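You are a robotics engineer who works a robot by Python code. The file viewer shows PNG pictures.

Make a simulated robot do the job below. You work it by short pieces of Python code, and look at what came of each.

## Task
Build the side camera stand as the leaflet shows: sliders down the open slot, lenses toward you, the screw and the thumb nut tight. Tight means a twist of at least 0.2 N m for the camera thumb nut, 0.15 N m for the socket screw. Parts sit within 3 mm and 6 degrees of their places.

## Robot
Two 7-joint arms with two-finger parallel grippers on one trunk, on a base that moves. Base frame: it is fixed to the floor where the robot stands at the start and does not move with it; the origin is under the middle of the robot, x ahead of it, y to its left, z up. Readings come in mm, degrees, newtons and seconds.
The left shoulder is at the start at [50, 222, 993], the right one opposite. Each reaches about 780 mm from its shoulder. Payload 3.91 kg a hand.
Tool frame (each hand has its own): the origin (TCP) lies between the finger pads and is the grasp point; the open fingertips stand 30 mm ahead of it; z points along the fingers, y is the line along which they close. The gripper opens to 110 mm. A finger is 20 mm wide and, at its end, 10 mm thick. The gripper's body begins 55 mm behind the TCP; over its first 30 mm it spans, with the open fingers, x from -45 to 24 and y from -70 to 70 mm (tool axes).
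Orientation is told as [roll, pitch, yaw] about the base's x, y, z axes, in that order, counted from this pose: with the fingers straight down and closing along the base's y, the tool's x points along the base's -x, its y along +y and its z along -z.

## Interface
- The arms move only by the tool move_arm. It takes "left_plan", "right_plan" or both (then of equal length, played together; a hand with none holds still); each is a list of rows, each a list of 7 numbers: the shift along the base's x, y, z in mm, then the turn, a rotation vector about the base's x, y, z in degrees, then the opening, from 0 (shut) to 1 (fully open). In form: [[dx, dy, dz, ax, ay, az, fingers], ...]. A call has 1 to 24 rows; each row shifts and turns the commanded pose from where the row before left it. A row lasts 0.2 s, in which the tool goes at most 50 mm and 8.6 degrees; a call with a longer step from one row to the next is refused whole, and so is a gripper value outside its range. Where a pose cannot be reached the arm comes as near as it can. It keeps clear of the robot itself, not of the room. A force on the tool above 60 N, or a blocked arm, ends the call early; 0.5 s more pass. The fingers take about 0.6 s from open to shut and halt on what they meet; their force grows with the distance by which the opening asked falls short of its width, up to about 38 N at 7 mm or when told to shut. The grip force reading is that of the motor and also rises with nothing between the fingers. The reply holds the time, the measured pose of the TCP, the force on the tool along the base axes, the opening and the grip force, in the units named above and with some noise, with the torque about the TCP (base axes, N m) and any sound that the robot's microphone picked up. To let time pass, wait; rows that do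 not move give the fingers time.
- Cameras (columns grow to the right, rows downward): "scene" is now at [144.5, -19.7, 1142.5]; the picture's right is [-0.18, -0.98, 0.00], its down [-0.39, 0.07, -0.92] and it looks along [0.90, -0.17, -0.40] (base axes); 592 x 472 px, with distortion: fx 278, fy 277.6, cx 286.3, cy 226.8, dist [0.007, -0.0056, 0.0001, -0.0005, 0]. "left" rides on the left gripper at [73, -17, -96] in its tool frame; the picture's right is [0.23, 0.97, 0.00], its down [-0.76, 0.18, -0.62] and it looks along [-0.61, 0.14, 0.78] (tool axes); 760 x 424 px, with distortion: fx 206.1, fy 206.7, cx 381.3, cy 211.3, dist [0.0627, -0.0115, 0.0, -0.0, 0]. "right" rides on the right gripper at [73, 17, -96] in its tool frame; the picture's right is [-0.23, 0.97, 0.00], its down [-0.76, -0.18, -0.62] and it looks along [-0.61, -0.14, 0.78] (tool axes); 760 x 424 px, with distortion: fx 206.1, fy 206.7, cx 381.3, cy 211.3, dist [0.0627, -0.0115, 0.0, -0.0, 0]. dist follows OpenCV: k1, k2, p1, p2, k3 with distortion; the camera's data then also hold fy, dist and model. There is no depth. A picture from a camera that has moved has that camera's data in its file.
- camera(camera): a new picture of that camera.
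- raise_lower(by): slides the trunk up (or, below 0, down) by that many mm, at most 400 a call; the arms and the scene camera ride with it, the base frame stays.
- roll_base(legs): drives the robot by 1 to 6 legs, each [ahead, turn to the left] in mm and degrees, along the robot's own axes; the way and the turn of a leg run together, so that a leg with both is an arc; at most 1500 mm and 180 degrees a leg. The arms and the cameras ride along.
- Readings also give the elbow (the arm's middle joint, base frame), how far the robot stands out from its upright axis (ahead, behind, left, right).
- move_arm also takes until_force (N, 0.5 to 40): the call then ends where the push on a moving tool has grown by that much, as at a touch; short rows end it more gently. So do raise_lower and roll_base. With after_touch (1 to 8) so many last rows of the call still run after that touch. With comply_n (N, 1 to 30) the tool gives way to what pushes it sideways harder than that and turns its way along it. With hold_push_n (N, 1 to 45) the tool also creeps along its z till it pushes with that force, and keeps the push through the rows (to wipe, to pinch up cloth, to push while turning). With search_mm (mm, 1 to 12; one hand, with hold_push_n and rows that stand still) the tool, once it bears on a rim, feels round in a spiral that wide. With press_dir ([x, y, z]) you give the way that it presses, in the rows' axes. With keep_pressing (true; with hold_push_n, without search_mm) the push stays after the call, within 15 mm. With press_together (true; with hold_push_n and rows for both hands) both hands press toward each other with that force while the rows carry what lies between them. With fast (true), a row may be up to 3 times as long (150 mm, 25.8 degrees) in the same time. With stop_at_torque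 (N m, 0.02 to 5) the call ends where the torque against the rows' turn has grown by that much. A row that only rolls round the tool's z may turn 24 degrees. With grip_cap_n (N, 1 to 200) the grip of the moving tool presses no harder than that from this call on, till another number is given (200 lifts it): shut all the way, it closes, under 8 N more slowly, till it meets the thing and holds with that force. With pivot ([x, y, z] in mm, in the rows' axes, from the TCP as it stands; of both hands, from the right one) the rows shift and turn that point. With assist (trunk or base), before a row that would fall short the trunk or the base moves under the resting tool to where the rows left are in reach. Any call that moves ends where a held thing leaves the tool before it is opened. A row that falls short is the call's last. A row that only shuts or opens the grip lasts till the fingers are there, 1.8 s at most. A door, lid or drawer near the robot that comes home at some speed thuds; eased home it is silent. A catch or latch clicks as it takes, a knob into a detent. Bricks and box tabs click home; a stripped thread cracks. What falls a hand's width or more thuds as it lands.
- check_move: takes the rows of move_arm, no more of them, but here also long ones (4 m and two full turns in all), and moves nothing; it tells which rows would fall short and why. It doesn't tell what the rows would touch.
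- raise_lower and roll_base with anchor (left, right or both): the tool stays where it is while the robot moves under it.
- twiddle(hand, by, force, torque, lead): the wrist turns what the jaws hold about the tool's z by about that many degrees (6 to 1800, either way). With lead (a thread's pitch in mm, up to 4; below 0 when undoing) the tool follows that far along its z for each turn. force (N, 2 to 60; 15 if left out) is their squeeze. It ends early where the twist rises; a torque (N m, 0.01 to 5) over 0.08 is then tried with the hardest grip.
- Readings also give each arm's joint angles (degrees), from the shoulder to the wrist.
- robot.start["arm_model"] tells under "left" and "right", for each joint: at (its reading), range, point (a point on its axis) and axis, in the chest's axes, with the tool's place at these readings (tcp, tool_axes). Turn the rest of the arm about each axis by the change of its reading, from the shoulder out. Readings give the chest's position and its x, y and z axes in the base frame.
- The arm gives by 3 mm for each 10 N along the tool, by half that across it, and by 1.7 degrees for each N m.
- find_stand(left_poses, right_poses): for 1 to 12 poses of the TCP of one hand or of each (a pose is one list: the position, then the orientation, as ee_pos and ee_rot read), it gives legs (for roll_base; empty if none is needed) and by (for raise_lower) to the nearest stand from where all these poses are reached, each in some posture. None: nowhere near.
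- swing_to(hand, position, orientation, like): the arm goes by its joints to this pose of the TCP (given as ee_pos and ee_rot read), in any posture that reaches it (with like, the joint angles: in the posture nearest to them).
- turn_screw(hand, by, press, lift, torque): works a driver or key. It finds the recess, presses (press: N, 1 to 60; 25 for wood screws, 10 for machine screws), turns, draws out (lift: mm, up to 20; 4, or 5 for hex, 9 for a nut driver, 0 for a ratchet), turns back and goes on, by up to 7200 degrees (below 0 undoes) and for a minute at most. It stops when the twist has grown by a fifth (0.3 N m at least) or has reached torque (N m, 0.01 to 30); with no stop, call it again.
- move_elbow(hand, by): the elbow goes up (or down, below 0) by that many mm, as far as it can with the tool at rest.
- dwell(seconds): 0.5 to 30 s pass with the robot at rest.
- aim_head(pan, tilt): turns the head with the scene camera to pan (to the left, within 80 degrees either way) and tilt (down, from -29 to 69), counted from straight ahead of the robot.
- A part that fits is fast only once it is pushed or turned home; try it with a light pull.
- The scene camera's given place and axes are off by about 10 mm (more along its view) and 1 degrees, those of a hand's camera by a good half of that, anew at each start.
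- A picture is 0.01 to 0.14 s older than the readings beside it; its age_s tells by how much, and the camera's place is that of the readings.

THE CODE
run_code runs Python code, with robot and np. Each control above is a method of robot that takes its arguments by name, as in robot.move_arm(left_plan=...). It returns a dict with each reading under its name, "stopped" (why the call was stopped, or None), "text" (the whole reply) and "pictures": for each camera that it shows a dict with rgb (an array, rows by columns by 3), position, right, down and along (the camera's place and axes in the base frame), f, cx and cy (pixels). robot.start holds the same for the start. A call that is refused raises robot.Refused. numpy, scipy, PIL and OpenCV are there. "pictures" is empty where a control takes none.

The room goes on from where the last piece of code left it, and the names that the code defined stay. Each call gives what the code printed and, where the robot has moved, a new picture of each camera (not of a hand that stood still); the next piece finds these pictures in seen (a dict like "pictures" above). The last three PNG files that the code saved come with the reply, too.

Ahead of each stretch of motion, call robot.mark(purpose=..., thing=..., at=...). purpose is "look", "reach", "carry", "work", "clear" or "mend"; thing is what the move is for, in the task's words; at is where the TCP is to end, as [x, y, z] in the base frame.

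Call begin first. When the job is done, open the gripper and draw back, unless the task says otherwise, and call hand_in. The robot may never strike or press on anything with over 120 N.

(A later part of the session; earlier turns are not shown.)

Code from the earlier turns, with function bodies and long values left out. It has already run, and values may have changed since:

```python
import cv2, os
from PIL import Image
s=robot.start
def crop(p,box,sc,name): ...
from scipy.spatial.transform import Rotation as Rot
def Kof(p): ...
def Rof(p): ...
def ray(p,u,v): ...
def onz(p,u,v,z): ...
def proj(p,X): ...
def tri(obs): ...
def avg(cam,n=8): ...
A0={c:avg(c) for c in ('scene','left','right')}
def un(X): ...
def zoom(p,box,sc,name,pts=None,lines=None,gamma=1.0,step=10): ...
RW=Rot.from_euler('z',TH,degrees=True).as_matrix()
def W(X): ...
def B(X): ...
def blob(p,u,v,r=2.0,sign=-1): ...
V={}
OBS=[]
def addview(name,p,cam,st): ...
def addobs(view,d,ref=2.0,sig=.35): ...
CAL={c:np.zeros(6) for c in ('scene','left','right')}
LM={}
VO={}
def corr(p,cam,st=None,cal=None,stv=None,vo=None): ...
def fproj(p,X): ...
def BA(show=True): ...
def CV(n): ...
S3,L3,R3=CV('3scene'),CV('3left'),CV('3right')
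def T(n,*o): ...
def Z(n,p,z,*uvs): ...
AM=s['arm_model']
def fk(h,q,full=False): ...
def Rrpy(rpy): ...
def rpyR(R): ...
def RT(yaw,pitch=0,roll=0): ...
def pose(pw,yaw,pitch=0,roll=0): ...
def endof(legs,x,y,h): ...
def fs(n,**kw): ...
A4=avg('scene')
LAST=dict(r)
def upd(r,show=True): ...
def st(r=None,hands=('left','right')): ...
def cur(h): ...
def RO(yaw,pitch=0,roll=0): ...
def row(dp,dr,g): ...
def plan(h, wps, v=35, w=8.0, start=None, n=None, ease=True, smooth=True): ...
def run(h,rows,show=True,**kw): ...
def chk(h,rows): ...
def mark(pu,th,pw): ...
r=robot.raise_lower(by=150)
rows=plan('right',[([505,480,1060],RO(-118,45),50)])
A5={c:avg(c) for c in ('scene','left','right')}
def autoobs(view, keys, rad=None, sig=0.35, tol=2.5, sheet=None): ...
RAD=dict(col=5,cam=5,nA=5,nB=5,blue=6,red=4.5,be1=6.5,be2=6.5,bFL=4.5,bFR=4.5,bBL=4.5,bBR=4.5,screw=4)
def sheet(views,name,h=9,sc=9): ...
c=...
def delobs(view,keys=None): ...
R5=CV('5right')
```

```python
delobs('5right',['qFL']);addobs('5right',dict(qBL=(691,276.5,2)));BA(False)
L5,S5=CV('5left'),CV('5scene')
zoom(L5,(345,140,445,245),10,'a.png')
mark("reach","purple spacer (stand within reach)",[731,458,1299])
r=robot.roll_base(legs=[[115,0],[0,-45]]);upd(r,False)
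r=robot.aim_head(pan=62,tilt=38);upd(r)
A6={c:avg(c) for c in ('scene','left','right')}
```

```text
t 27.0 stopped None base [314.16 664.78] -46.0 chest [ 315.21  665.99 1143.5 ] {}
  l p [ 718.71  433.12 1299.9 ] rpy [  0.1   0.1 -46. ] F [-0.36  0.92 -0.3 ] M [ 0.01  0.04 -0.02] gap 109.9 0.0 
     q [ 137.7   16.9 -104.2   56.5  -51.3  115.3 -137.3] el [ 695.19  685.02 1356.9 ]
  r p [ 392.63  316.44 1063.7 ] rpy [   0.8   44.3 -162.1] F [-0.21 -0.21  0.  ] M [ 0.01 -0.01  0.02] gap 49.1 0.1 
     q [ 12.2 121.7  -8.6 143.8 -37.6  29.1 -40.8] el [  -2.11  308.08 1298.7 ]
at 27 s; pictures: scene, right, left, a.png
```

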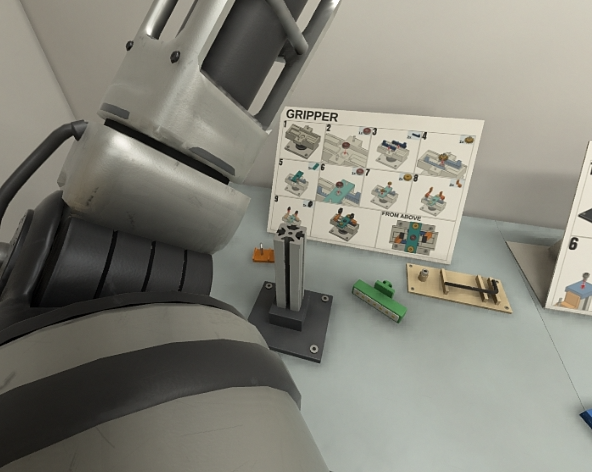

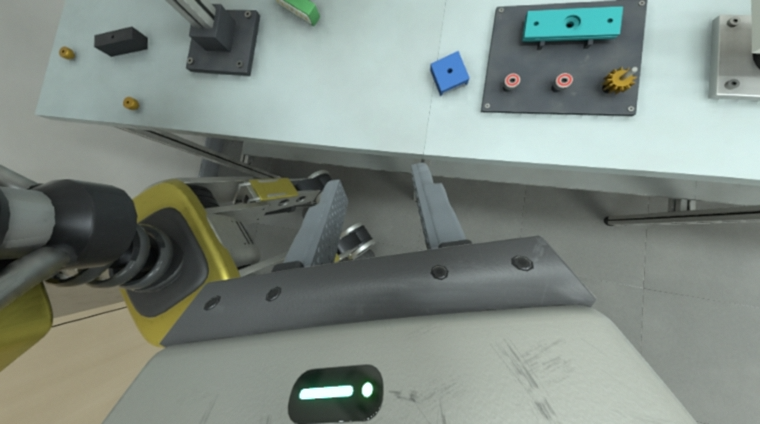

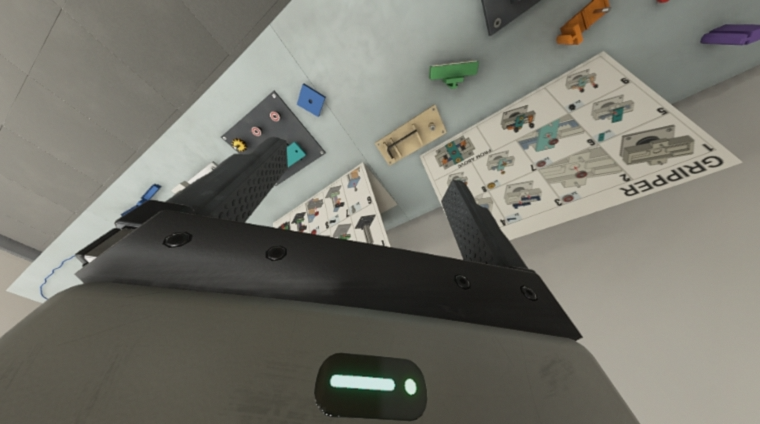

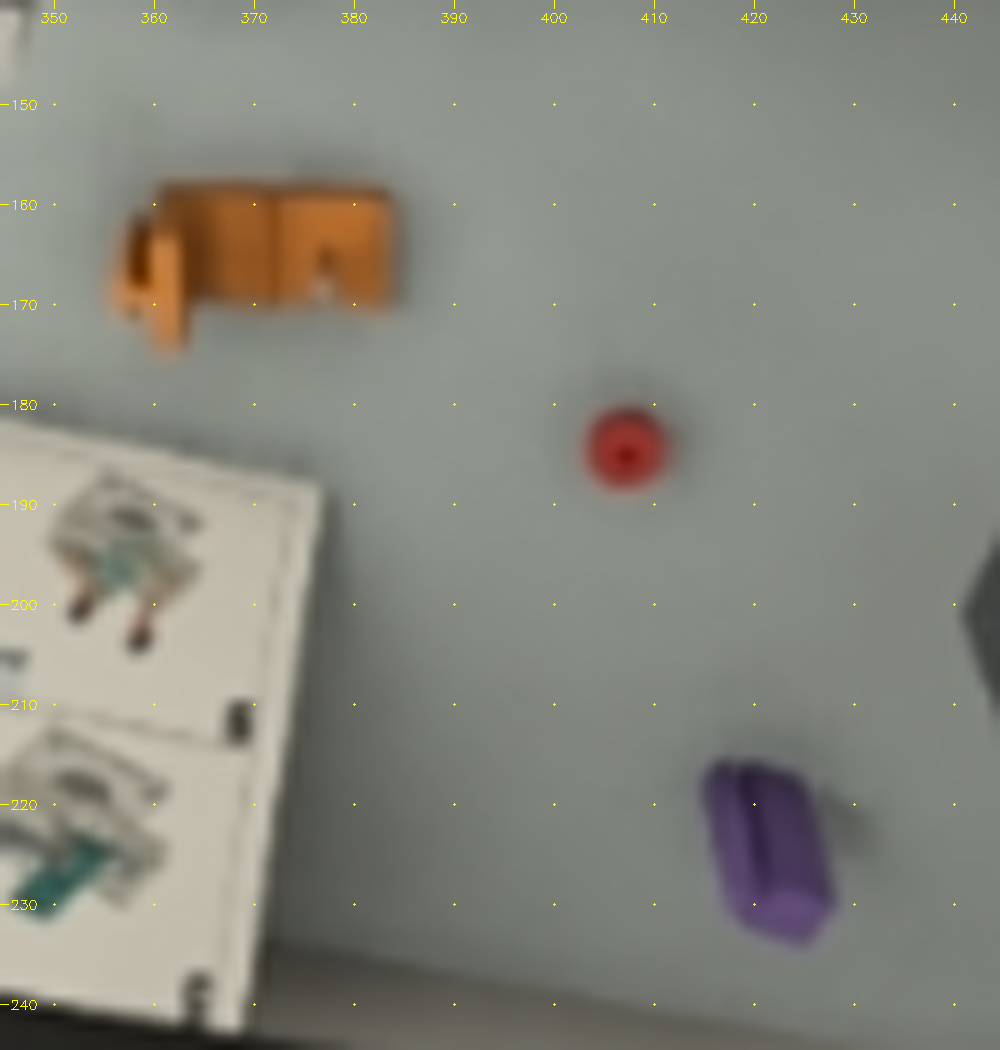

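```python
for c in A6: addview('6'+c,A6[c],c,3)
addobs('6scene',dict(pFR=(313,348.5,2.5),pBR=(324.5,297.5),pBL=(268.5,285),bFL=(413.5,287.5),bFR=(505,307)))
addobs('6right',dict(blue=(449.5,70.5,3.5),be1=(512,79,2.5),be2=(564.5,78,2.5),pFR=(243,65),pBR=(247,13),pFL=(191,60),qFL=(487,105.5)))
addobs('6left',dict(blue=(310,101,3),pBR=(497.5,22),bFL=(432,109),bBL=(441.5,129),bFR=(380,145)))
sheet(['6scene','6left','6right'],'a.png')
BA()
L6=CV('6left');S3,R3,L5,S5=[CV(n) for n in('3scene','3right','5left','5scene')]
T('purple top FL',(S3,127.3,138.5),(R3,637.3,262.3),(L5,428.2,230))
zoom(L6,(690,10,760,60),16,'b.png',gamma=.7)
zoom(L6,(420,45,490,100),16,'c.png',gamma=.7)
rows=plan('left',[([950,900,1140],RO(50),70),([1018,1040,965],RO(88),56),([1019,1040,895],None,56)])
c=chk('left',rows);print(len(rows))
```

```text
moved 6scene bFL (413.5, 287.5) (np.float64(412.1), np.float64(288.2))
moved 6scene bFR (505, 307) (np.float64(506.3), np.float64(307.2))
moved 6right be2 (564.5, 78) (np.float64(564.2), np.float64(79.7))
moved 6right pFR (243, 65) (np.float64(240.1), np.float64(67.0))
moved 6right pFL (191, 60) (np.float64(189.2), np.float64(60.0))
moved 6right qFL (487, 105.5) (np.float64(487.6), np.float64(110.7))
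moved 6left bFL (432, 109) (np.float64(433.1), np.float64(108.9))
moved 6left bBL (441.5, 129) (np.float64(442.5), np.float64(131.4))
moved 6left bFR (380, 145) (np.float64(378.1), np.float64(144.0))
0left rms 0.1 [-0.06 -0.02  0.03 -0.02  0.01 -0.02] []
0right rms 0.12 [ 0.06  0.03  0.04  0.   -0.03  0.02] []
0scene rms 0.19 [-0.02  0.02  0.    0.02 -0.01  0.  ] []
1scene rms 0.31 [ 0.01 -0.02  0.04 -0.02 -0.01 -0.  ] []
2left rms 0.18 [ 0.02  0.06  0.01  0.01 -0.02  0.03] []
2right rms 0.14 [-0.01 -0.02  0.06 -0.03 -0.01 -0.  ] []
2scene rms 0.36 [-0.01 -0.05  0.01 -0.01  0.   -0.02] []
3left rms 0.1 [ 0.2  -0.14 -0.13 -0.01 -0.06 -0.01] []
3right rms 0.18 [-0.07  0.09 -0.03  0.    0.04  0.05] []
3scene rms 0.11 [ 0.06 -0.07 -0.   -0.01  0.01  0.  ] []
4scene rms 0.05 [ 0.04  0.03  0.08  0.   -0.03  0.01] []
5left rms 0.11 [-0.05  0.14  0.13  0.05  0.01 -0.01] []
5right rms 0.08 [-0.15 -0.04 -0.04 -0.    0.02 -0.05] []
5scene rms 0.08 [-0.01 -0.02 -0.07  0.01  0.02  0.01] []
6left rms 0.1 [-0.08  0.07 -0.02  0.03  0.03  0.02] []
6right rms 1.63 [ 0.13 -0.07 -0.05 -0.01 -0.02 -0.02] [('pFR', array([-0.9, -3.5])), ('qFL', array([-0.3, -4.8]))]
6scene rms 0.07 [-0.05 -0.01 -0.05  0.    0.02  0.  ] []
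scene [ 9.43  3.16 -8.97 -0.76 -0.52  0.43] +- [0.9  1.07 0.94 0.09 0.09 0.07]
left [ 6.6   5.09  1.56 -0.02  0.23 -0.67] +- [0.99 1.42 1.32 0.14 0.08 0.09]
right [ 3.79 -0.03 -4.77  0.09 -0.13 -0.49] +- [0.73 0.8  1.26 0.08 0.06 0.09]
{0: array([-1.03,  0.24,  0.01]), 1: array([-0.89, -1.07,  0.09]), 3: array([ 0.01, -0.18,  0.01]), 2: array([0., 0., 0.])}
pFR [659.56 677.69 836.  ] +- [0.96 0.56 1.6 ]
pFL [659.51 789.57 836.25] +- [1.1  0.59 1.6 ]
pBR [761.78 677.79 836.13] +- [1.16 0.66 1.6 ]
pBL [761.69 789.65 836.11] +- [1.26 0.7  1.61]
col [ 720.09  733.64 1017.58] +- [1.28 0.83 1.43]
red [890.09 943.65 834.55] +- [2.17 1.03 1.98]
cam [693.31 970.65 846.33] +- [1.62 0.83 1.81]
nA [561.83 918.82 833.78] +- [1.2  0.72 1.68]
nB [ 666.35 1123.29  833.81] +- [1.73 1.06 1.7 ]
bFR [838.54 351.81 826.81] +- [1.13 1.16 1.67]
bFL [838.49 515.8  826.81] +- [1.23 0.93 1.68]
bBL [902.31 515.66 826.82] +- [1.41 1.06 1.68]
bBR [902.55 351.66 826.8 ] +- [1.35 1.34 1.68]
blue [661.86 269.42 834.97] +- [0.9  1.11 1.64]
be1 [641.08 173.26 841.6 ] +- [0.97 1.25 1.63]
be2 [641.02 103.12 841.59] +- [1.01 1.4  1.63]
qFL [607.56 200.44 827.12] +- [0.98 1.18 1.64]
qBL [772.83 200.41 827.13] +- [1.04 1.37 1.64]
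screw [869.58 495.12 850.41] +- [1.59 1.43 2.03]
purple top FL [1009.26 1052.04  889.44] [0.19 0.19 0.13]
left hand would fall short: row 6, 7, 8, 9, 10, 11, 12, 13 (row 6: joint 1, 6 at its end (1 is at the shoulder); short by 46.0 mm and 8.0 degrees; another posture of the arm reaches the last pose; with assist the robot looks for a place from which the rows are in reach)
26
at 27 s; pictures: scene, a.png, b.png, c.png
```

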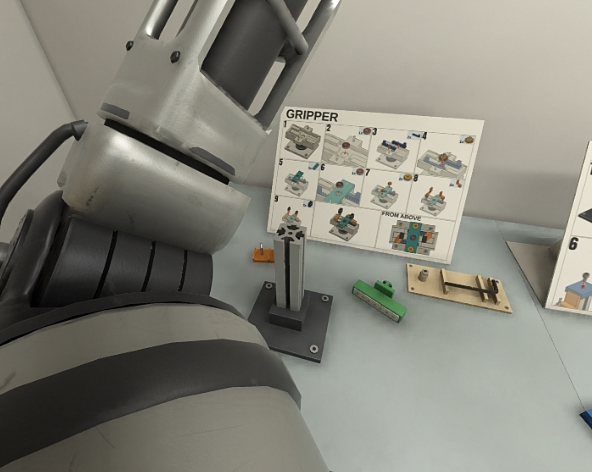

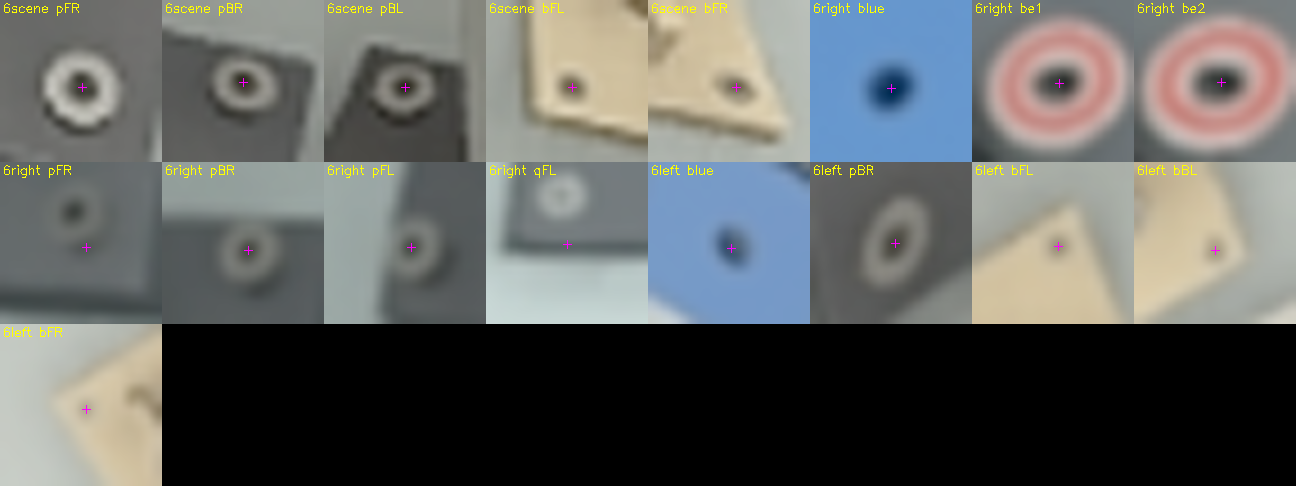

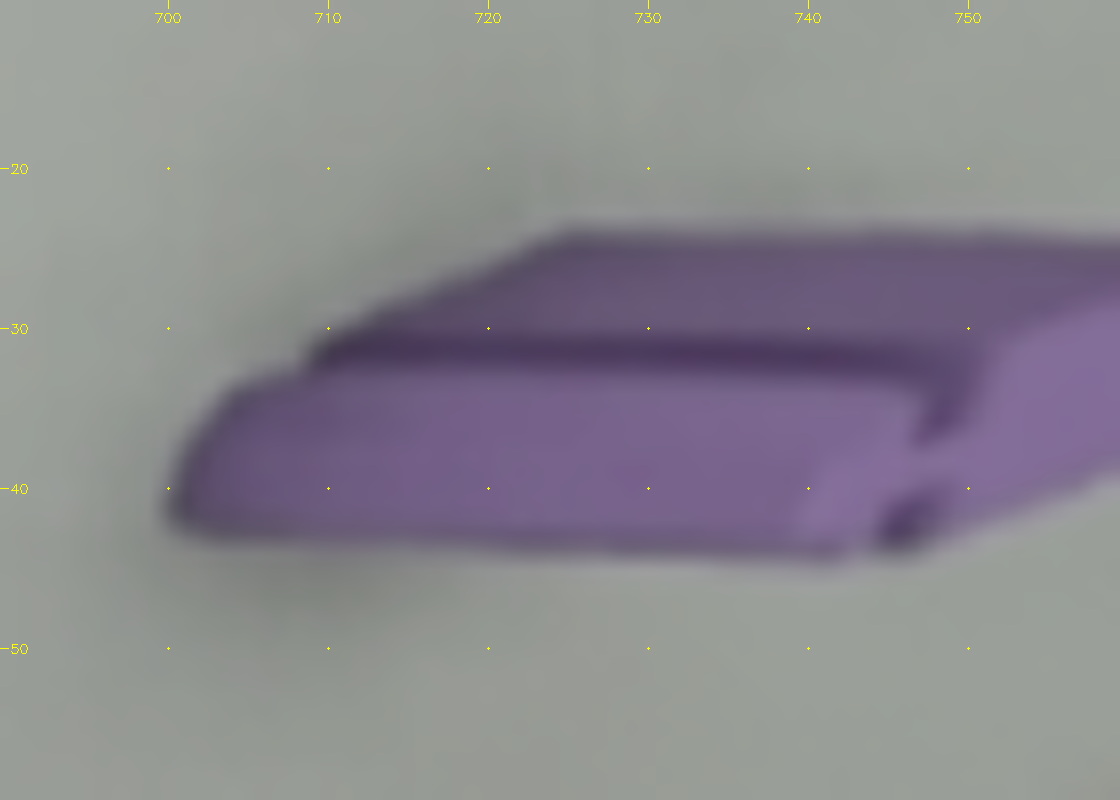

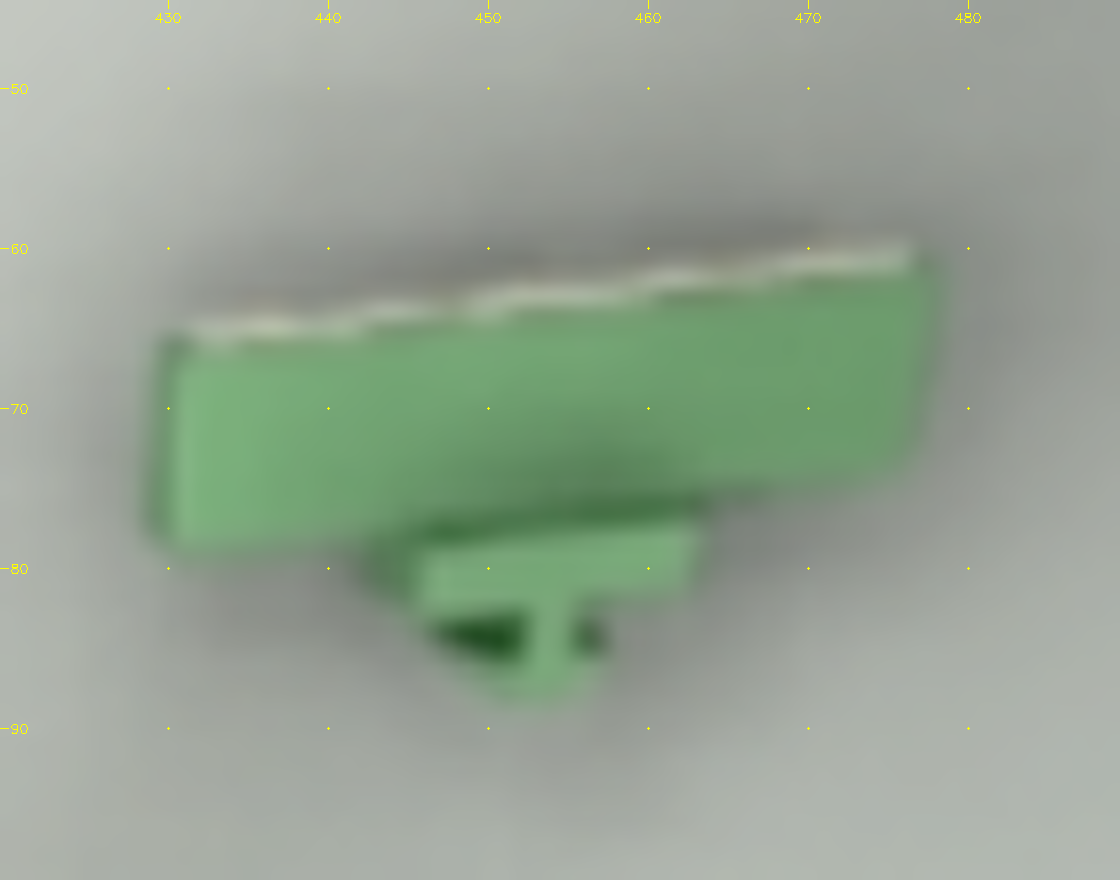

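```python
addobs('6right',dict(pFR=(238.7,63.2,1.6),qFL=(487,105.2,0)));BA(False)
def chest(): return W(LAST['chest position']),RW.T@np.array(LAST['chest axes']).T
def fkW(h,q,ch=None):
    c,Rc=ch or chest();p,R,pts,ax=fk(h,q,True);return c+Rc@p,Rc@R,c+pts@Rc.T,ax@Rc.T
def ik(h,p,R,q0,ch=None,it=80,center=0.):
    q=np.array(q0,float);rg=np.array(AM[h]['range']);mid=rg.mean(1);hw=(rg[:,1]-rg[:,0])/2
    for i in range(it):
        a,Ra,pts,ax=fkW(h,q,ch)
        e=np.r_[(p-a)/200,Rot.from_matrix(R@Ra.T).as_rotvec()]
        J=np.vstack([np.cross(ax,a-pts).T/200,ax.T])
        Ji=J.T@np.linalg.inv(J@J.T+1e-3*np.eye(6));dq=Ji@e
        if center and i<it-10: dq+=(np.eye(7)-Ji@J)@(-center*((q-mid)/hw)**5)
        elif np.linalg.norm(e)<1e-4: break
        dq*=min(1,.3/abs(dq).max());q=np.clip(q+np.degrees(dq),rg[:,0],rg[:,1])
    return q,np.linalg.norm(e)*200,pts[3]
def sols(h,p,R,ch=None,n=30,center=.05):
    rg=np.array(AM[h]['range']);rs=np.random.RandomState(0);out=[]
    for i in range(n):
        q,e,el=ik(h,np.array(p,float),R,rs.uniform(rg[:,0],rg[:,1]),ch,center=center)
        if e<.5 and all(abs(q-o[0]).max()>15 for o in out): out.append((q,el))
    for q,el in out: print(q.round(0),'el',el.round(0),'margin',np.minimum(q-rg[:,0],rg[:,1]-q).min().round(0))
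    return out
o=sols('left',[1019,1040,895],RO(88));print();o=sols('left',[1015,1040,960],RO(88))
for wp in ([([850,600,1080],RO(0),90),([930,900,1010],RO(55),70)],[([880,560,1100],RO(-10),90),([930,850,1040],RO(45),70)],[([850,800,1100],RO(30),90),([900,1000,1000],RO(70),70)]):
    rows=plan('left',wp+[([1016,1040,960],RO(88),56),([1019,1040,895],None,56)]);c=chk('left',rows)
```

```text
[  12.   85.  -17.   33.  -88.   83. -102.] el [ 741.  972. 1118.] margin 31.0
[ 10.  85. -13.  33.  90. -84.  78.] el [ 741.  971. 1115.] margin 31.0
[ 12.  75.  17.  33.  58. -93.  75.] el [ 742.  961. 1080.] margin 22.0
[ 77.  56.  96.  33. -82. -86.  45.] el [ 797.  857. 1106.] margin 29.0
[ 64.  56.  82.  33. -58. -93.  47.] el [ 790.  864. 1080.] margin 22.0
[ -46.   96.    8.   33.  -55.   74. -105.] el [ 750.  961. 1153.] margin 20.0
[  96.   59.  118.   33.   60.   75. -133.] el [ 796.  867. 1148.] margin 29.0
[  77.   56.   97.   33.   97.   86. -135.] el [ 797.  857. 1107.] margin 29.0
[  10.   77.   13.   33. -115.   91. -103.] el [ 740.  965. 1087.] margin 24.0
[  86.   88. -107.   33.  -72.   79. -103.] el [ 744.  969. 1136.] margin 31.0
[ -52.  106.  -21.   33.  -16.   68. -114.] el [ 767.  932. 1175.] margin 14.0
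[-48.  96.  12.  33. 123. -75.  75.] el [ 749.  962. 1151.] margin 18.0
[  63.   88.  -81.   33.  -75.   79. -102.] el [ 743.  970. 1133.] margin 31.0

[ 55.  92. -57.  38. -88.  90. -99.] el [ 732.  983. 1150.] margin 25.0
[-14. 104. -29.  38. 134. -77.  75.] el [ 742.  962. 1202.] margin 30.0
[ -0.  83.  25.  38.  66. -99.  79.] el [ 736.  976. 1114.] margin 16.0
[  -2.  100.  -25.   38.  -62.   81. -102.] el [ 736.  974. 1184.] margin 34.0
[ 91.  54.  89.  38. -91. -90.  42.] el [ 802.  846. 1148.] margin 25.0
[ 78.  55.  77.  38. -68. -98.  43.] el [ 799.  852. 1116.] margin 17.0
[ -32.   87.   41.   38.  -99.   94. -100.] el [ 733.  982. 1134.] margin 21.0
[ -60.  122.  -65.   38. -142.  -75.   49.] el [ 787.  873. 1208.] margin 6.0
[  94.   54.   91.   38.   85.   89. -138.] el [ 802.  846. 1154.] margin 26.0
[  -1.   83.   25.   38. -114.   99. -101.] el [ 736.  977. 1113.] margin 16.0
[155.  71. 144.  38. 152. -73.  70.] el [ 751.  945. 1215.] margin 3.0
[ 96.  92. -94.  38. -92.  91. -99.] el [ 732.  983. 1143.] margin 24.0
[ -31.  112.  -40.   38.  -17.   72. -113.] el [ 757.  933. 1221.] margin 35.0
[-28.  87.  38.  38.  80. -94.  80.] el [ 733.  982. 1133.] margin 21.0
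every row is in reach
every row is in reach
left hand would fall short: row 6, 7, 8, 9, 10, 11, 12, 13 (row 6: joint 1, 6 at its end (1 is at the shoulder); short by 49.0 mm and 8.0 degrees; another posture of the arm reaches the last pose; with assist the robot looks for a place from which the rows are in reach)
at 27 s; pictures: scene
```

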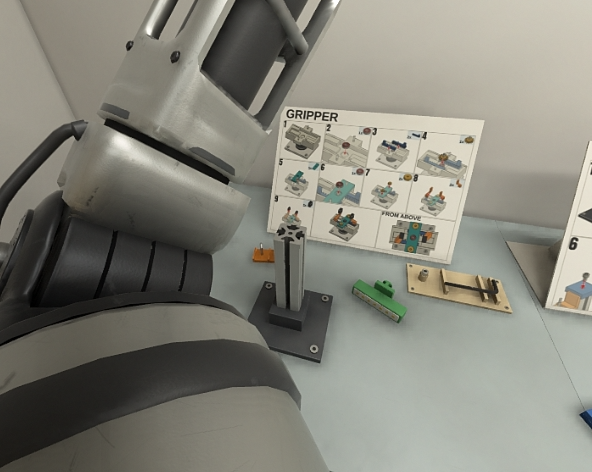

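```python
mark("reach","purple spacer",[1020,1041,892])
rows=plan('left',[([880,560,1100],RO(-10),90),([930,850,1040],RO(45),70),([1019,1041,950],RO(88),56)],v=45)
c=chk('left',rows);print(len(rows))
if 'every row' in c['text']: run('left',rows)
A7={c:avg(c) for c in ('scene','left')}
for c in A7: addview('7'+c,A7[c],c,3)
L7=CV('7left')
zoom(L7,(300,80,480,230),7,'a.png',gamma=.8)
```

```text
every row is in reach
20
t 31.6 stopped None base [314.16 664.78] -46.0 chest [ 315.07  665.99 1144.  ] {"left joints allow a turn about the tool's z of": [70.0, -270.0]}
  l p [1016.32 1043.51  949.3 ] rpy [ 0.3 -0.1 88. ] F [-0.71  1.27  0.  ] M [-0.01 -0.03  0.01] gap 56.9 0.1 
     q [ 127.1   90.4 -127.9   35.   -89.6   89.4 -101.2] el [ 736.79  976.99 1142.6 ]
at 32 s; pictures: scene, left, a.png
```

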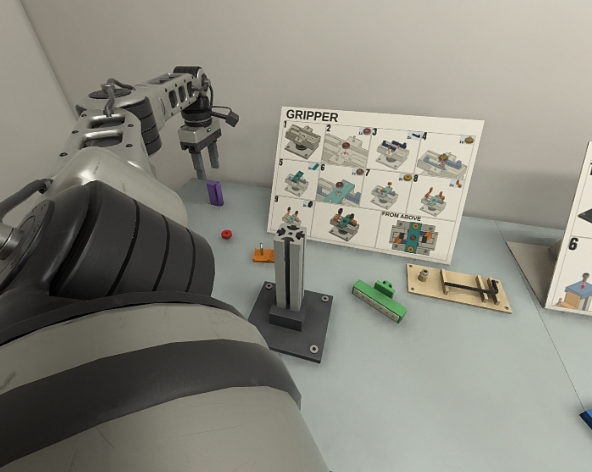

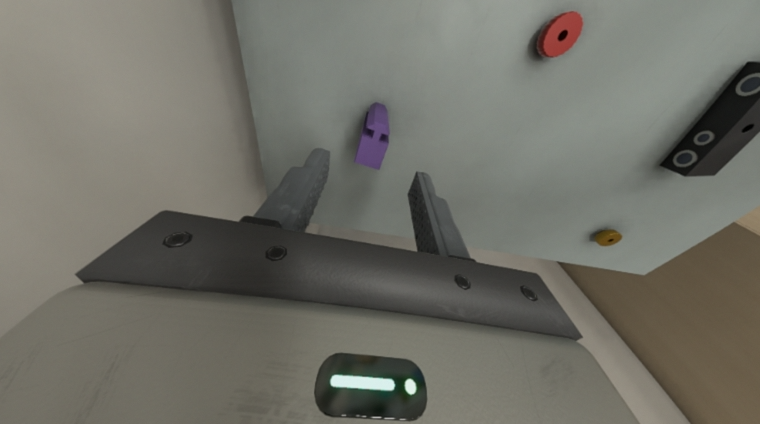

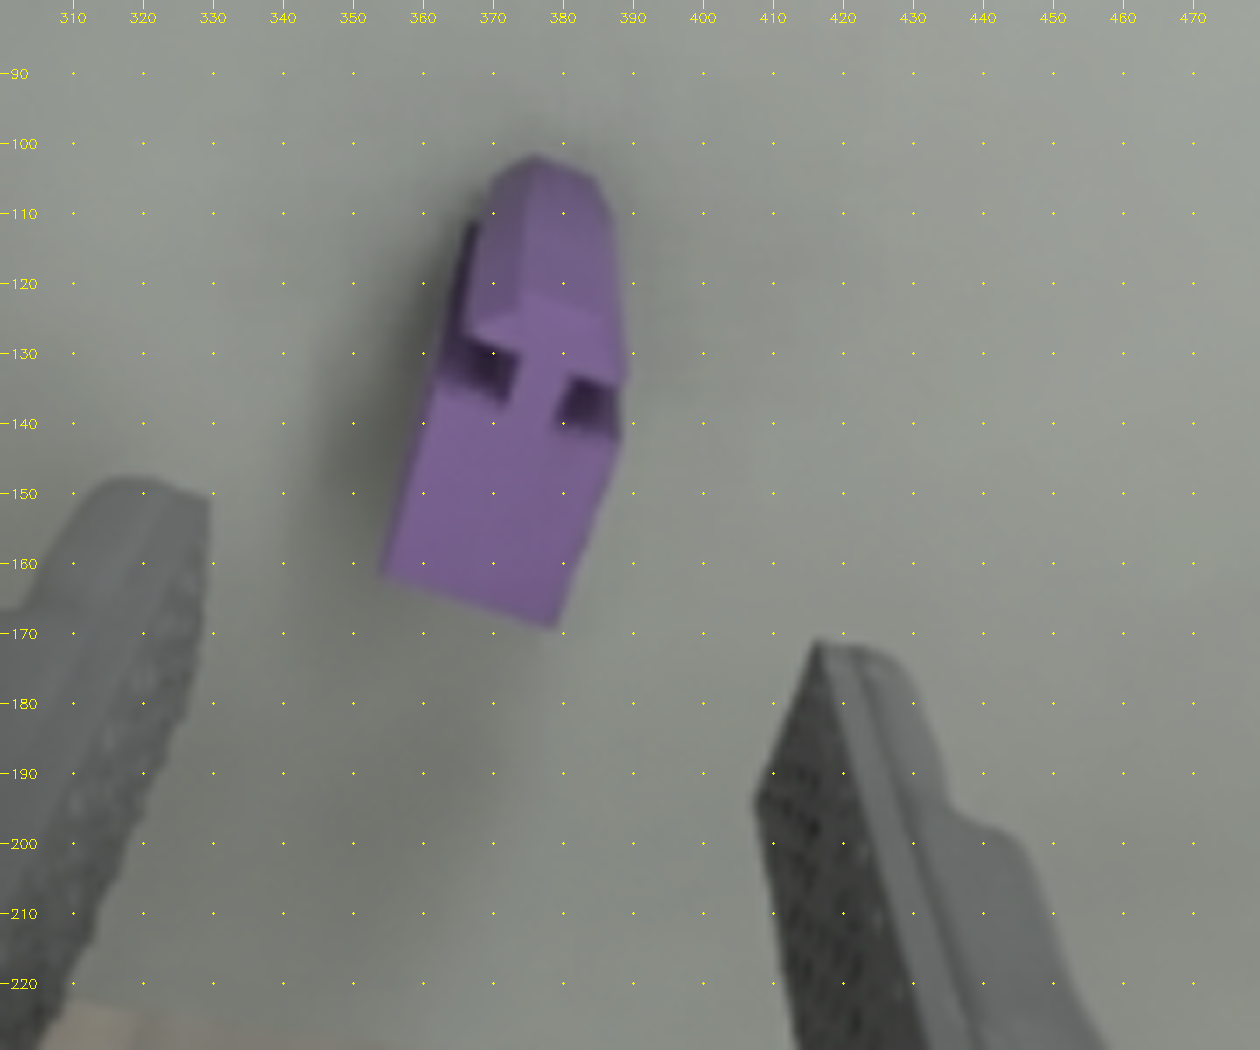

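```python
addobs('7left',dict(red=(562.5,35.5,8),cam=(748,128,8),nB=(609,240,3)),sig=.4)
addobs('7left',dict(puFL=(378.7,169.5,0)));addobs('3scene',dict(puFL=(127.3,138.5,0)),sig=.6);addobs('3right',dict(puFL=(637.3,262.3,0)),sig=.6);addobs('5left',dict(puFL=(428.2,230,0)),sig=.7)
sheet(['7left'],'a.png',h=14)
BA(False);print(CAL,VO['7left'])
L7=CV('7left');S7=CV('7scene')
def toolcam(h,p,rd):
    # nominal camera in the tool frame
    R=Rrpy(rd[h+'_ee_rot']);t=np.array(rd[h+'_ee_pos'])
    q=dict(p);q['position']=R.T@(p['position']-t)
    for k in('right','down','along'):q[k]=R.T@p[k]
    return q
NOM={'left':toolcam('left',A7['left'],LAST),'right':toolcam('right',A0['right'],s)}
for h in NOM: print(h,[NOM[h][k] for k in('position','right','down','along')])
print(toolcam('left',A0['left'],s)['position'])
q=corr(NOM['left'],'left')
for uv in [(416,170.8),(407.3,194.3),(329.5,151)]: print('tip',onz(q,*uv,30))
print(W(LM['puFL']))
zt=W(LM['puFL'])[2]
a=Z('top',L7,zt,(353.7,161.5),(378.7,169.5),(388.2,142.3),(361.3,134.7),(372,137.8),(378.6,140.3),(373.8,130.3),(381,133),(365.8,127.6),(389.3,134))
Z('bot',L7,822.5,(375.7,101.7),(384.5,105),(370,105.5),(366.3,111))
zoom(S7,(165,60,260,245),6,'b.png',gamma=.7)
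```

```text
moved 7left nB (609, 240) (np.float64(610.4), np.float64(239.8))
{'scene': array([ 9.43,  3.19, -8.99, -0.76, -0.56,  0.4 ]), 'left': array([ 6.64,  4.79,  1.11, -0.06,  0.29, -0.69]), 'right': array([ 3.77,  0.18, -4.6 ,  0.11, -0.1 , -0.54])} [-0.03 -0.04  0.03  0.    0.01 -0.01]
left [array([ 72.31, -16.7 , -96.62]), array([0.23, 0.97, 0.01]), array([-0.76,  0.18, -0.62]), array([-0.61,  0.14,  0.78])]
right [array([ 73.06,  17.74, -96.5 ]), array([-0.23,  0.97,  0.  ]), array([-0.76, -0.18, -0.62]), array([-0.61, -0.14,  0.78])]
[ 73.73 -17.07 -95.6 ]
tip [10.11 28.74 30.  ]
tip [-9.67 29.08 30.  ]
tip [  9.66 -30.08  30.  ]
[1009.71 1053.65  889.08]
top [[1031.3, 1051.0, 889.1], [1009.7, 1053.7, 889.1], [1007.0, 1029.6, 889.1], [1028.2, 1028.3, 889.1], [1019.9, 1028.9, 889.1], [1014.6, 1029.7, 889.1], [1019.6, 1023.2, 889.1], [1013.9, 1024.0, 889.1], [1025.7, 1022.5, 889.1], [1007.7, 1023.4, 889.1]]
bot [[1020.9, 1017.7, 822.5], [1011.9, 1018.7, 822.5], [1025.8, 1022.1, 822.5], [1028.5, 1027.6, 822.5]]
at 32 s; pictures: b.png
```

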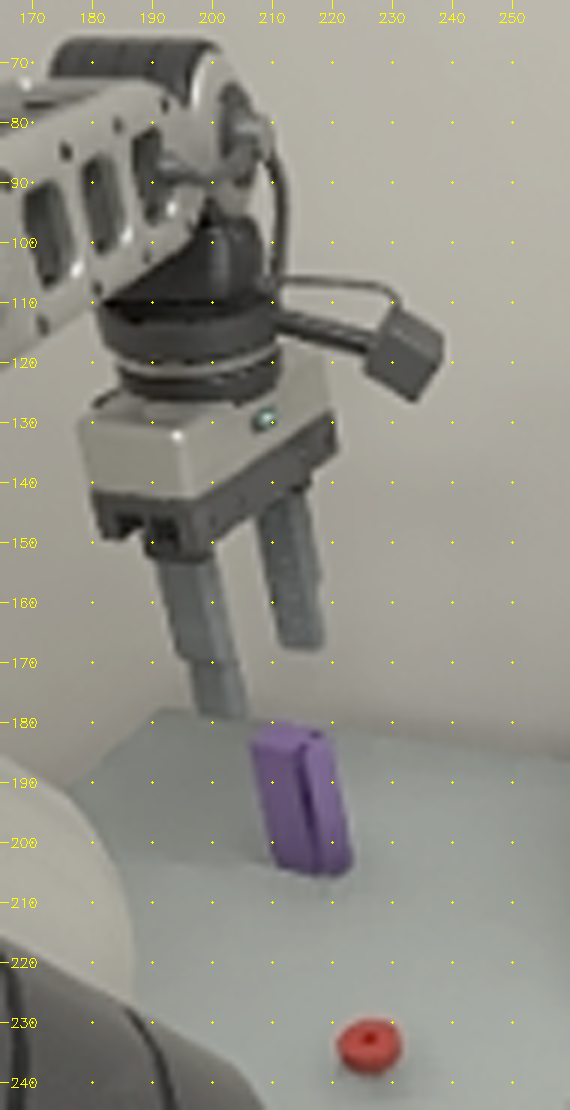

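```python
def nomcam(sg):
    a=np.radians(13.3);rt=np.array([sg*np.sin(a),np.cos(a),0]);hz=np.array([np.cos(a),-sg*np.sin(a),0]);b=np.radians(38.6)
    al=-hz*np.sin(b)+np.array([0,0,np.cos(b)]);return np.array([73,-17*sg,-96.]),np.array([rt,np.cross(al,rt),al]).T
for h in NOM: print(np.array([NOM[h][k] for k in('right','down','along')]).round(4).tolist())
print(np.array([toolcam('left',A0['left'],s)[k] for k in('right','down','along')]).round(4).tolist())
NC={'left':nomcam(1),'right':nomcam(-1)}
print(NC['left'][1].T.round(4).tolist())
def tcpof(h,p):
    R=Rof(p).T;u_,_,v_=np.linalg.svd(R);R=(u_@v_)@NC[h][1].T
    return W(p['position']-R@NC[h][0]),RW.T@R
def true(h,show=True):
    p=robot.camera(camera=h)['pictures'][h];t,R=tcpof(h,p)
    if show: print('   cam-tcp',t,rpyR(R),'diff',t-cur(h)[0])
    return t,R
def TC(h):
    q=dict(NOM[h]);q['position']=NC[h][0];q['right'],q['down'],q['along']=NC[h][1].T;return corr(q,h)
def go(h,wps,show=True,check=True,v=35,w=8.0,n=None,**kw):
    rows=plan(h,wps,v=v,w=w,n=n,start=true(h,False))
    if check:
        c=chk(h,rows)
        if 'every row' not in c['text']: return None
    r=run(h,rows,show,**kw)
    if show: true(h)
    return r
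def grip(h,g,n=1,**kw):
    return run(h,[row([0,0,0],[0,0,0],g)]*n,**kw)
true('left');true('left')
yaw=83;d=np.array([np.cos(np.radians(yaw)),np.sin(np.radians(yaw)),0])
tg=np.array([1019.05,1040.65,897])+1.5*d
mark("reach","purple spacer",tg)
go('left',[(tg+[0,0,28],RO(yaw),46),(tg,None,40)],v=14)
A8=avg('left');addview('8left',A8,'left',3);L8=CV('8left')
zoom(L8,(280,100,440,250),7,'a.png',gamma=.8)
```

```text
[[0.2274, 0.9738, 0.0059], [-0.7619, 0.1816, -0.6218], [-0.6065, 0.1368, 0.7832]]
[[-0.2283, 0.9736, 0.0002], [-0.7616, -0.1785, -0.6229], [-0.6065, -0.1423, 0.7823]]
[[0.2275, 0.9737, 0.0012], [-0.7604, 0.1786, -0.6244], [-0.6082, 0.141, 0.7811]]
[[0.23, 0.9732, 0.0], [-0.7606, 0.1798, -0.6239], [-0.6071, 0.1435, 0.7815]]
   cam-tcp [1016.86 1044.1   949.72] [-0.06 -0.03 87.84] diff [0.54 0.59 0.42]
   cam-tcp [1016.86 1044.1   949.72] [-0.06 -0.03 87.84] diff [0.54 0.59 0.42]
every row is in reach
t 33.1 stopped None base [314.16 664.78] -46.0 chest [ 313.16  665.2  1140.6 ] {"left joints allow a turn about the tool's z of": [60.0, -280.0]}
  l p [1021.36 1039.79  895.5 ] rpy [ 0.1 -0.1 83.4] F [-0.14  0.14  0.5 ] M [ 0.   -0.01  0.02] gap 40.1 0.0 
     q [ 111.4   86.7 -136.7   32.   -67.7   78.  -108. ] el [ 747.32  964.6  1138.5 ]
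   cam-tcp [1020.67 1038.    896.7 ] [ 0.05  0.01 83.35] diff [-0.69 -1.79  1.2 ]
at 33 s; pictures: scene, left, a.png
```

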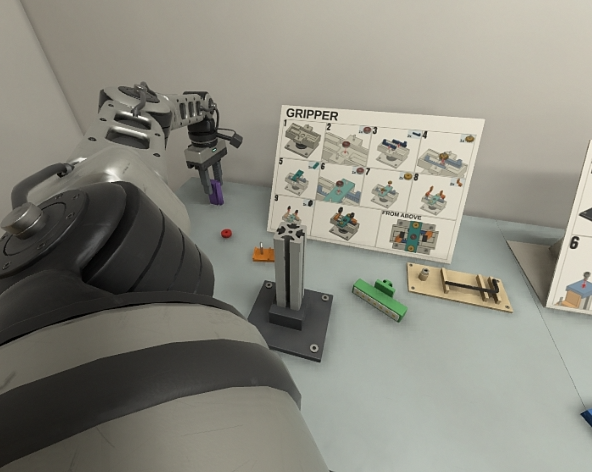

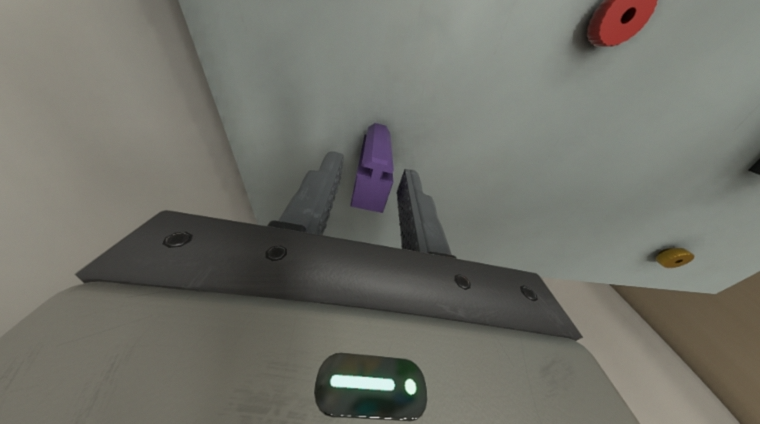

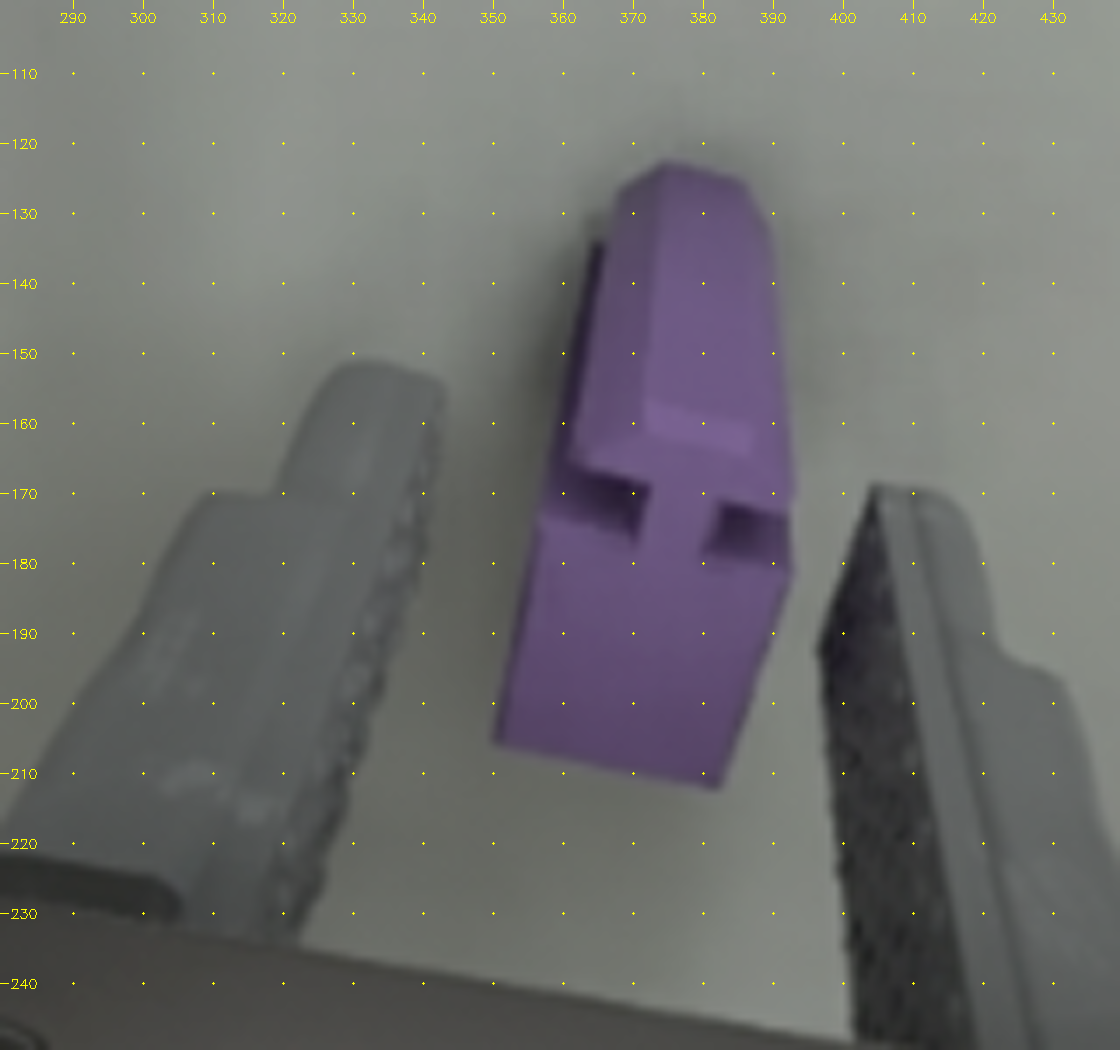

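```python
addobs('8left',dict(puFL=(382.4,212.3,0),puFR=(349.8,205.7,0),puBL=(392.9,180.8,0),nB=(678.5,261,4),red=(628,15,0)),sig=.4)
addobs('7left',dict(puFR=(353.7,161.5,0),puBL=(388.2,142.3,0)),sig=.4)
print(blob(dict(rgb=np.pad(A8['rgb'],((40,0),(0,0),(0,0)),'edge')),628,55,11))
BA(False);print(CAL,VO['7left'],VO['8left']);L8=CV('8left')
for k in('puFL','puFR','puBL','red','nB'):print(k,W(LM[k]),fproj(L8,LM[k]))
a=Z('top',L8,889.1,(349.8,205.7),(382.4,212.3),(392.9,180.8),(356.5,173.5))
q=TC('left')
print(np.array([onz(q,*uv,7.6) for uv in [(349.8,205.7),(382.4,212.3),(392.9,180.8),(356.5,173.5),(370.7,177),(379.5,179),(372.5,168.7),(382.3,171),(360.7,165.7),(393.3,172)]]))
print(np.array([onz(q,*uv,30) for uv in [(404.3,168.5),(396.2,192.5),(343.5,154)]]))
```

```text
(np.float64(627.7655808117635), np.float64(55.08284772475887))
{'scene': array([ 9.26,  3.01, -8.92, -0.78, -0.54,  0.41]), 'left': array([ 6.85,  5.74,  1.71,  0.05,  0.25, -0.68]), 'right': array([ 3.88,  0.2 , -4.58,  0.11, -0.11, -0.53])} [-0.25 -0.93  0.13 -0.03  0.07  0.03] [ 0.25  0.85 -0.08  0.02 -0.05 -0.05]
puFL [1010.01 1053.79  888.58] [[382.6  212.42]]
puFR [1031.66 1051.39  888.14] [[349.98 205.74]]
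puBL [1006.86 1030.57  886.41] [[392.85 180.8 ]]
red [890.35 944.32 834.1 ] [[627.97  15.21]]
nB [ 666.11 1123.46  833.77] [[678.47 260.86]]
top [[1031.7, 1050.6, 889.1], [1010.2, 1053.3, 889.1], [1007.2, 1029.0, 889.1], [1028.6, 1027.0, 889.1]]
[[-13.27  -9.8    7.6 ]
 [-13.41  11.83   7.6 ]
 [ 11.03  12.01   7.6 ]
 [ 10.51  -9.49   7.6 ]
 [ 10.3   -1.15   7.6 ]
 [ 10.28   4.1    7.6 ]
 [ 15.68  -1.27   7.6 ]
 [ 15.65   4.43   7.6 ]
 [ 15.85  -8.03   7.6 ]
 [ 16.56  10.65   7.6 ]]
[[  9.76  21.35  30.  ]
 [-10.17  21.56  30.  ]
 [  9.87 -20.07  30.  ]]
at 33 s; pictures: none, as the robot has not moved
```

```python
mark("reach","purple spacer",tg)
e=np.array([-d[1],d[0],0])
r=run('left',[row(2.5*d+.4*e,[0,0,0],32),row([0,0,0],[0,0,0],0)],grip_cap_n=200)
mark("carry","purple spacer",[800,960,1000])
r=run('left',[row([0,0,6],[0,0,0],0),row([-2,-1,16],[0,0,0],0)])
A9=avg('left')
zoom(A9,(310,105,430,225),9,'a.png',gamma=.8)
```

```text
t 33.8 stopped None base [314.16 664.78] -46.0 chest [ 313.09  665.13 1140.7 ] {"left joints allow a turn about the tool's z of": [60.0, -280.0]}
  l p [1020.21 1042.89  895.9 ] rpy [ 0.1 -0.2 82.9] F [-0.21 -0.21  0.1 ] M [ 0.01  0.01 -0.04] gap 20.8 37.9 
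     q [ 109.4   85.7 -137.2   30.1  -64.9   77.8 -109.9] el [ 748.81  962.98 1140.3 ]
t 34.7 stopped None base [314.16 664.78] -46.0 chest [ 313.23  665.13 1140.7 ] {"left joints allow a turn about the tool's z of": [60.0, -270.0]}
  l p [1018.67 1039.35  919.6 ] rpy [ 0.1 -0.1 83. ] F [-0.    0.14 -0.3 ] M [-0.01 -0.04  0.  ] gap 20.8 37.9 
     q [ 119.7   89.4 -131.8   34.7  -79.9   83.4 -106.3] el [ 740.2   974.75 1136.6 ]
at 35 s; pictures: scene, left, a.png
```

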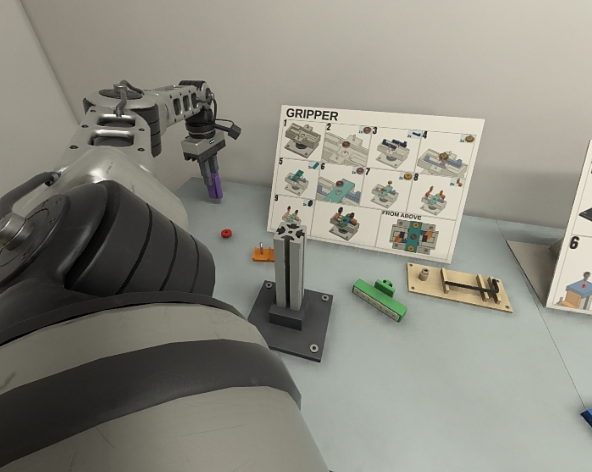

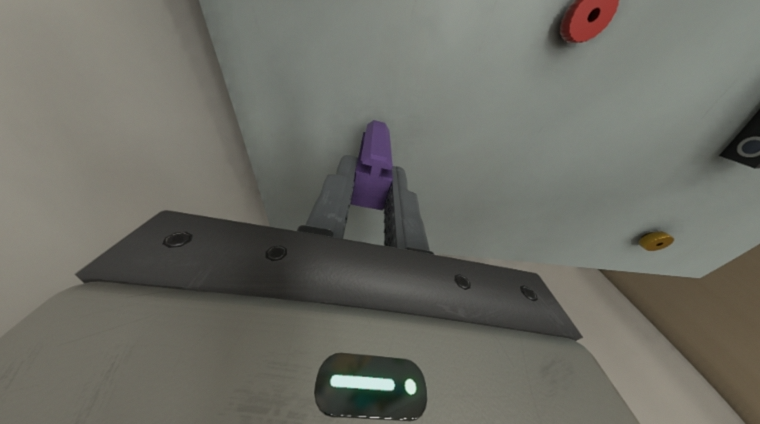

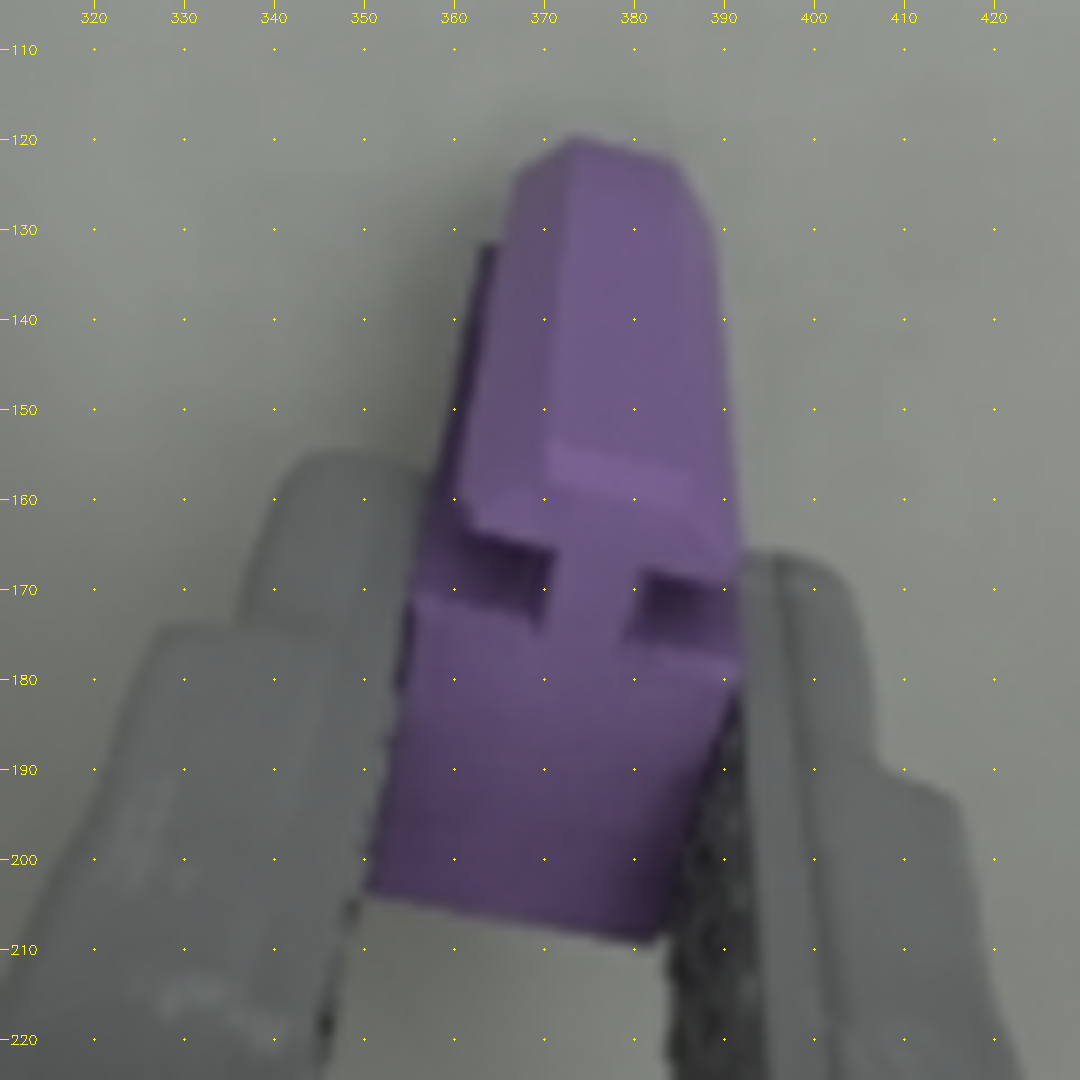

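```python
mark("carry","purple spacer (ready beside the column)",[640,990,1145])
rows=plan('left',[([930,960,1085],RO(100)),([790,670,1145],RO(134))],v=42)
c=chk('left',rows)
if 'every row' in c['text']:
    r=run('left',rows)
    r=robot.roll_base(legs=[[0,46]]);upd(r,False)
    r=robot.aim_head(pan=4,tilt=44);upd(r)
    A10={c:avg(c) for c in ('scene','left','right')}
```

```text
every row is in reach
t 38.6 stopped None base [314.16 664.78] -46.0 chest [ 313.09  665.13 1140.3 ] {"left joints allow a turn about the tool's z of": [210.0, -160.0]}
  l p [ 789.16  672.07 1143.4 ] rpy [ -0.1  -0.2 134.3] F [ 0.35  1.35 -0.6 ] M [0.01 0.   0.02] gap 20.8 38.3 
     q [  0.8 122.1  18.8 112.5 -53.1  93.6  29.3] el [ 701.04  944.42 1300.9 ]
t 43.1 stopped None base [314.29 665.49] 0.6 chest [ 313.16  665.2  1140.3 ] {}
  l p [ 636.88 1017.06 1144.1 ] rpy [  -0.1   -0.1 -179.2] F [ 0.42  0.   -0.2 ] M [-0.01  0.01 -0.01] gap 20.8 37.7 
     q [  0.9 122.   18.7 112.6 -53.2  93.6  29.1] el [ 375.69 1134.41 1305.4 ]
  r p [ 623.06  482.76 1064.4 ] rpy [   0.8   44.3 -115.4] F [ 1.41  0.29 -0.3 ] M [ 0.02  0.01 -0.02] gap 49.1 0.1 
     q [ 12.6 122.   -8.4 143.7 -36.8  29.5 -41. ] el [ 354.05  189.59 1297.6 ]
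at 43 s; pictures: scene, right, left
```

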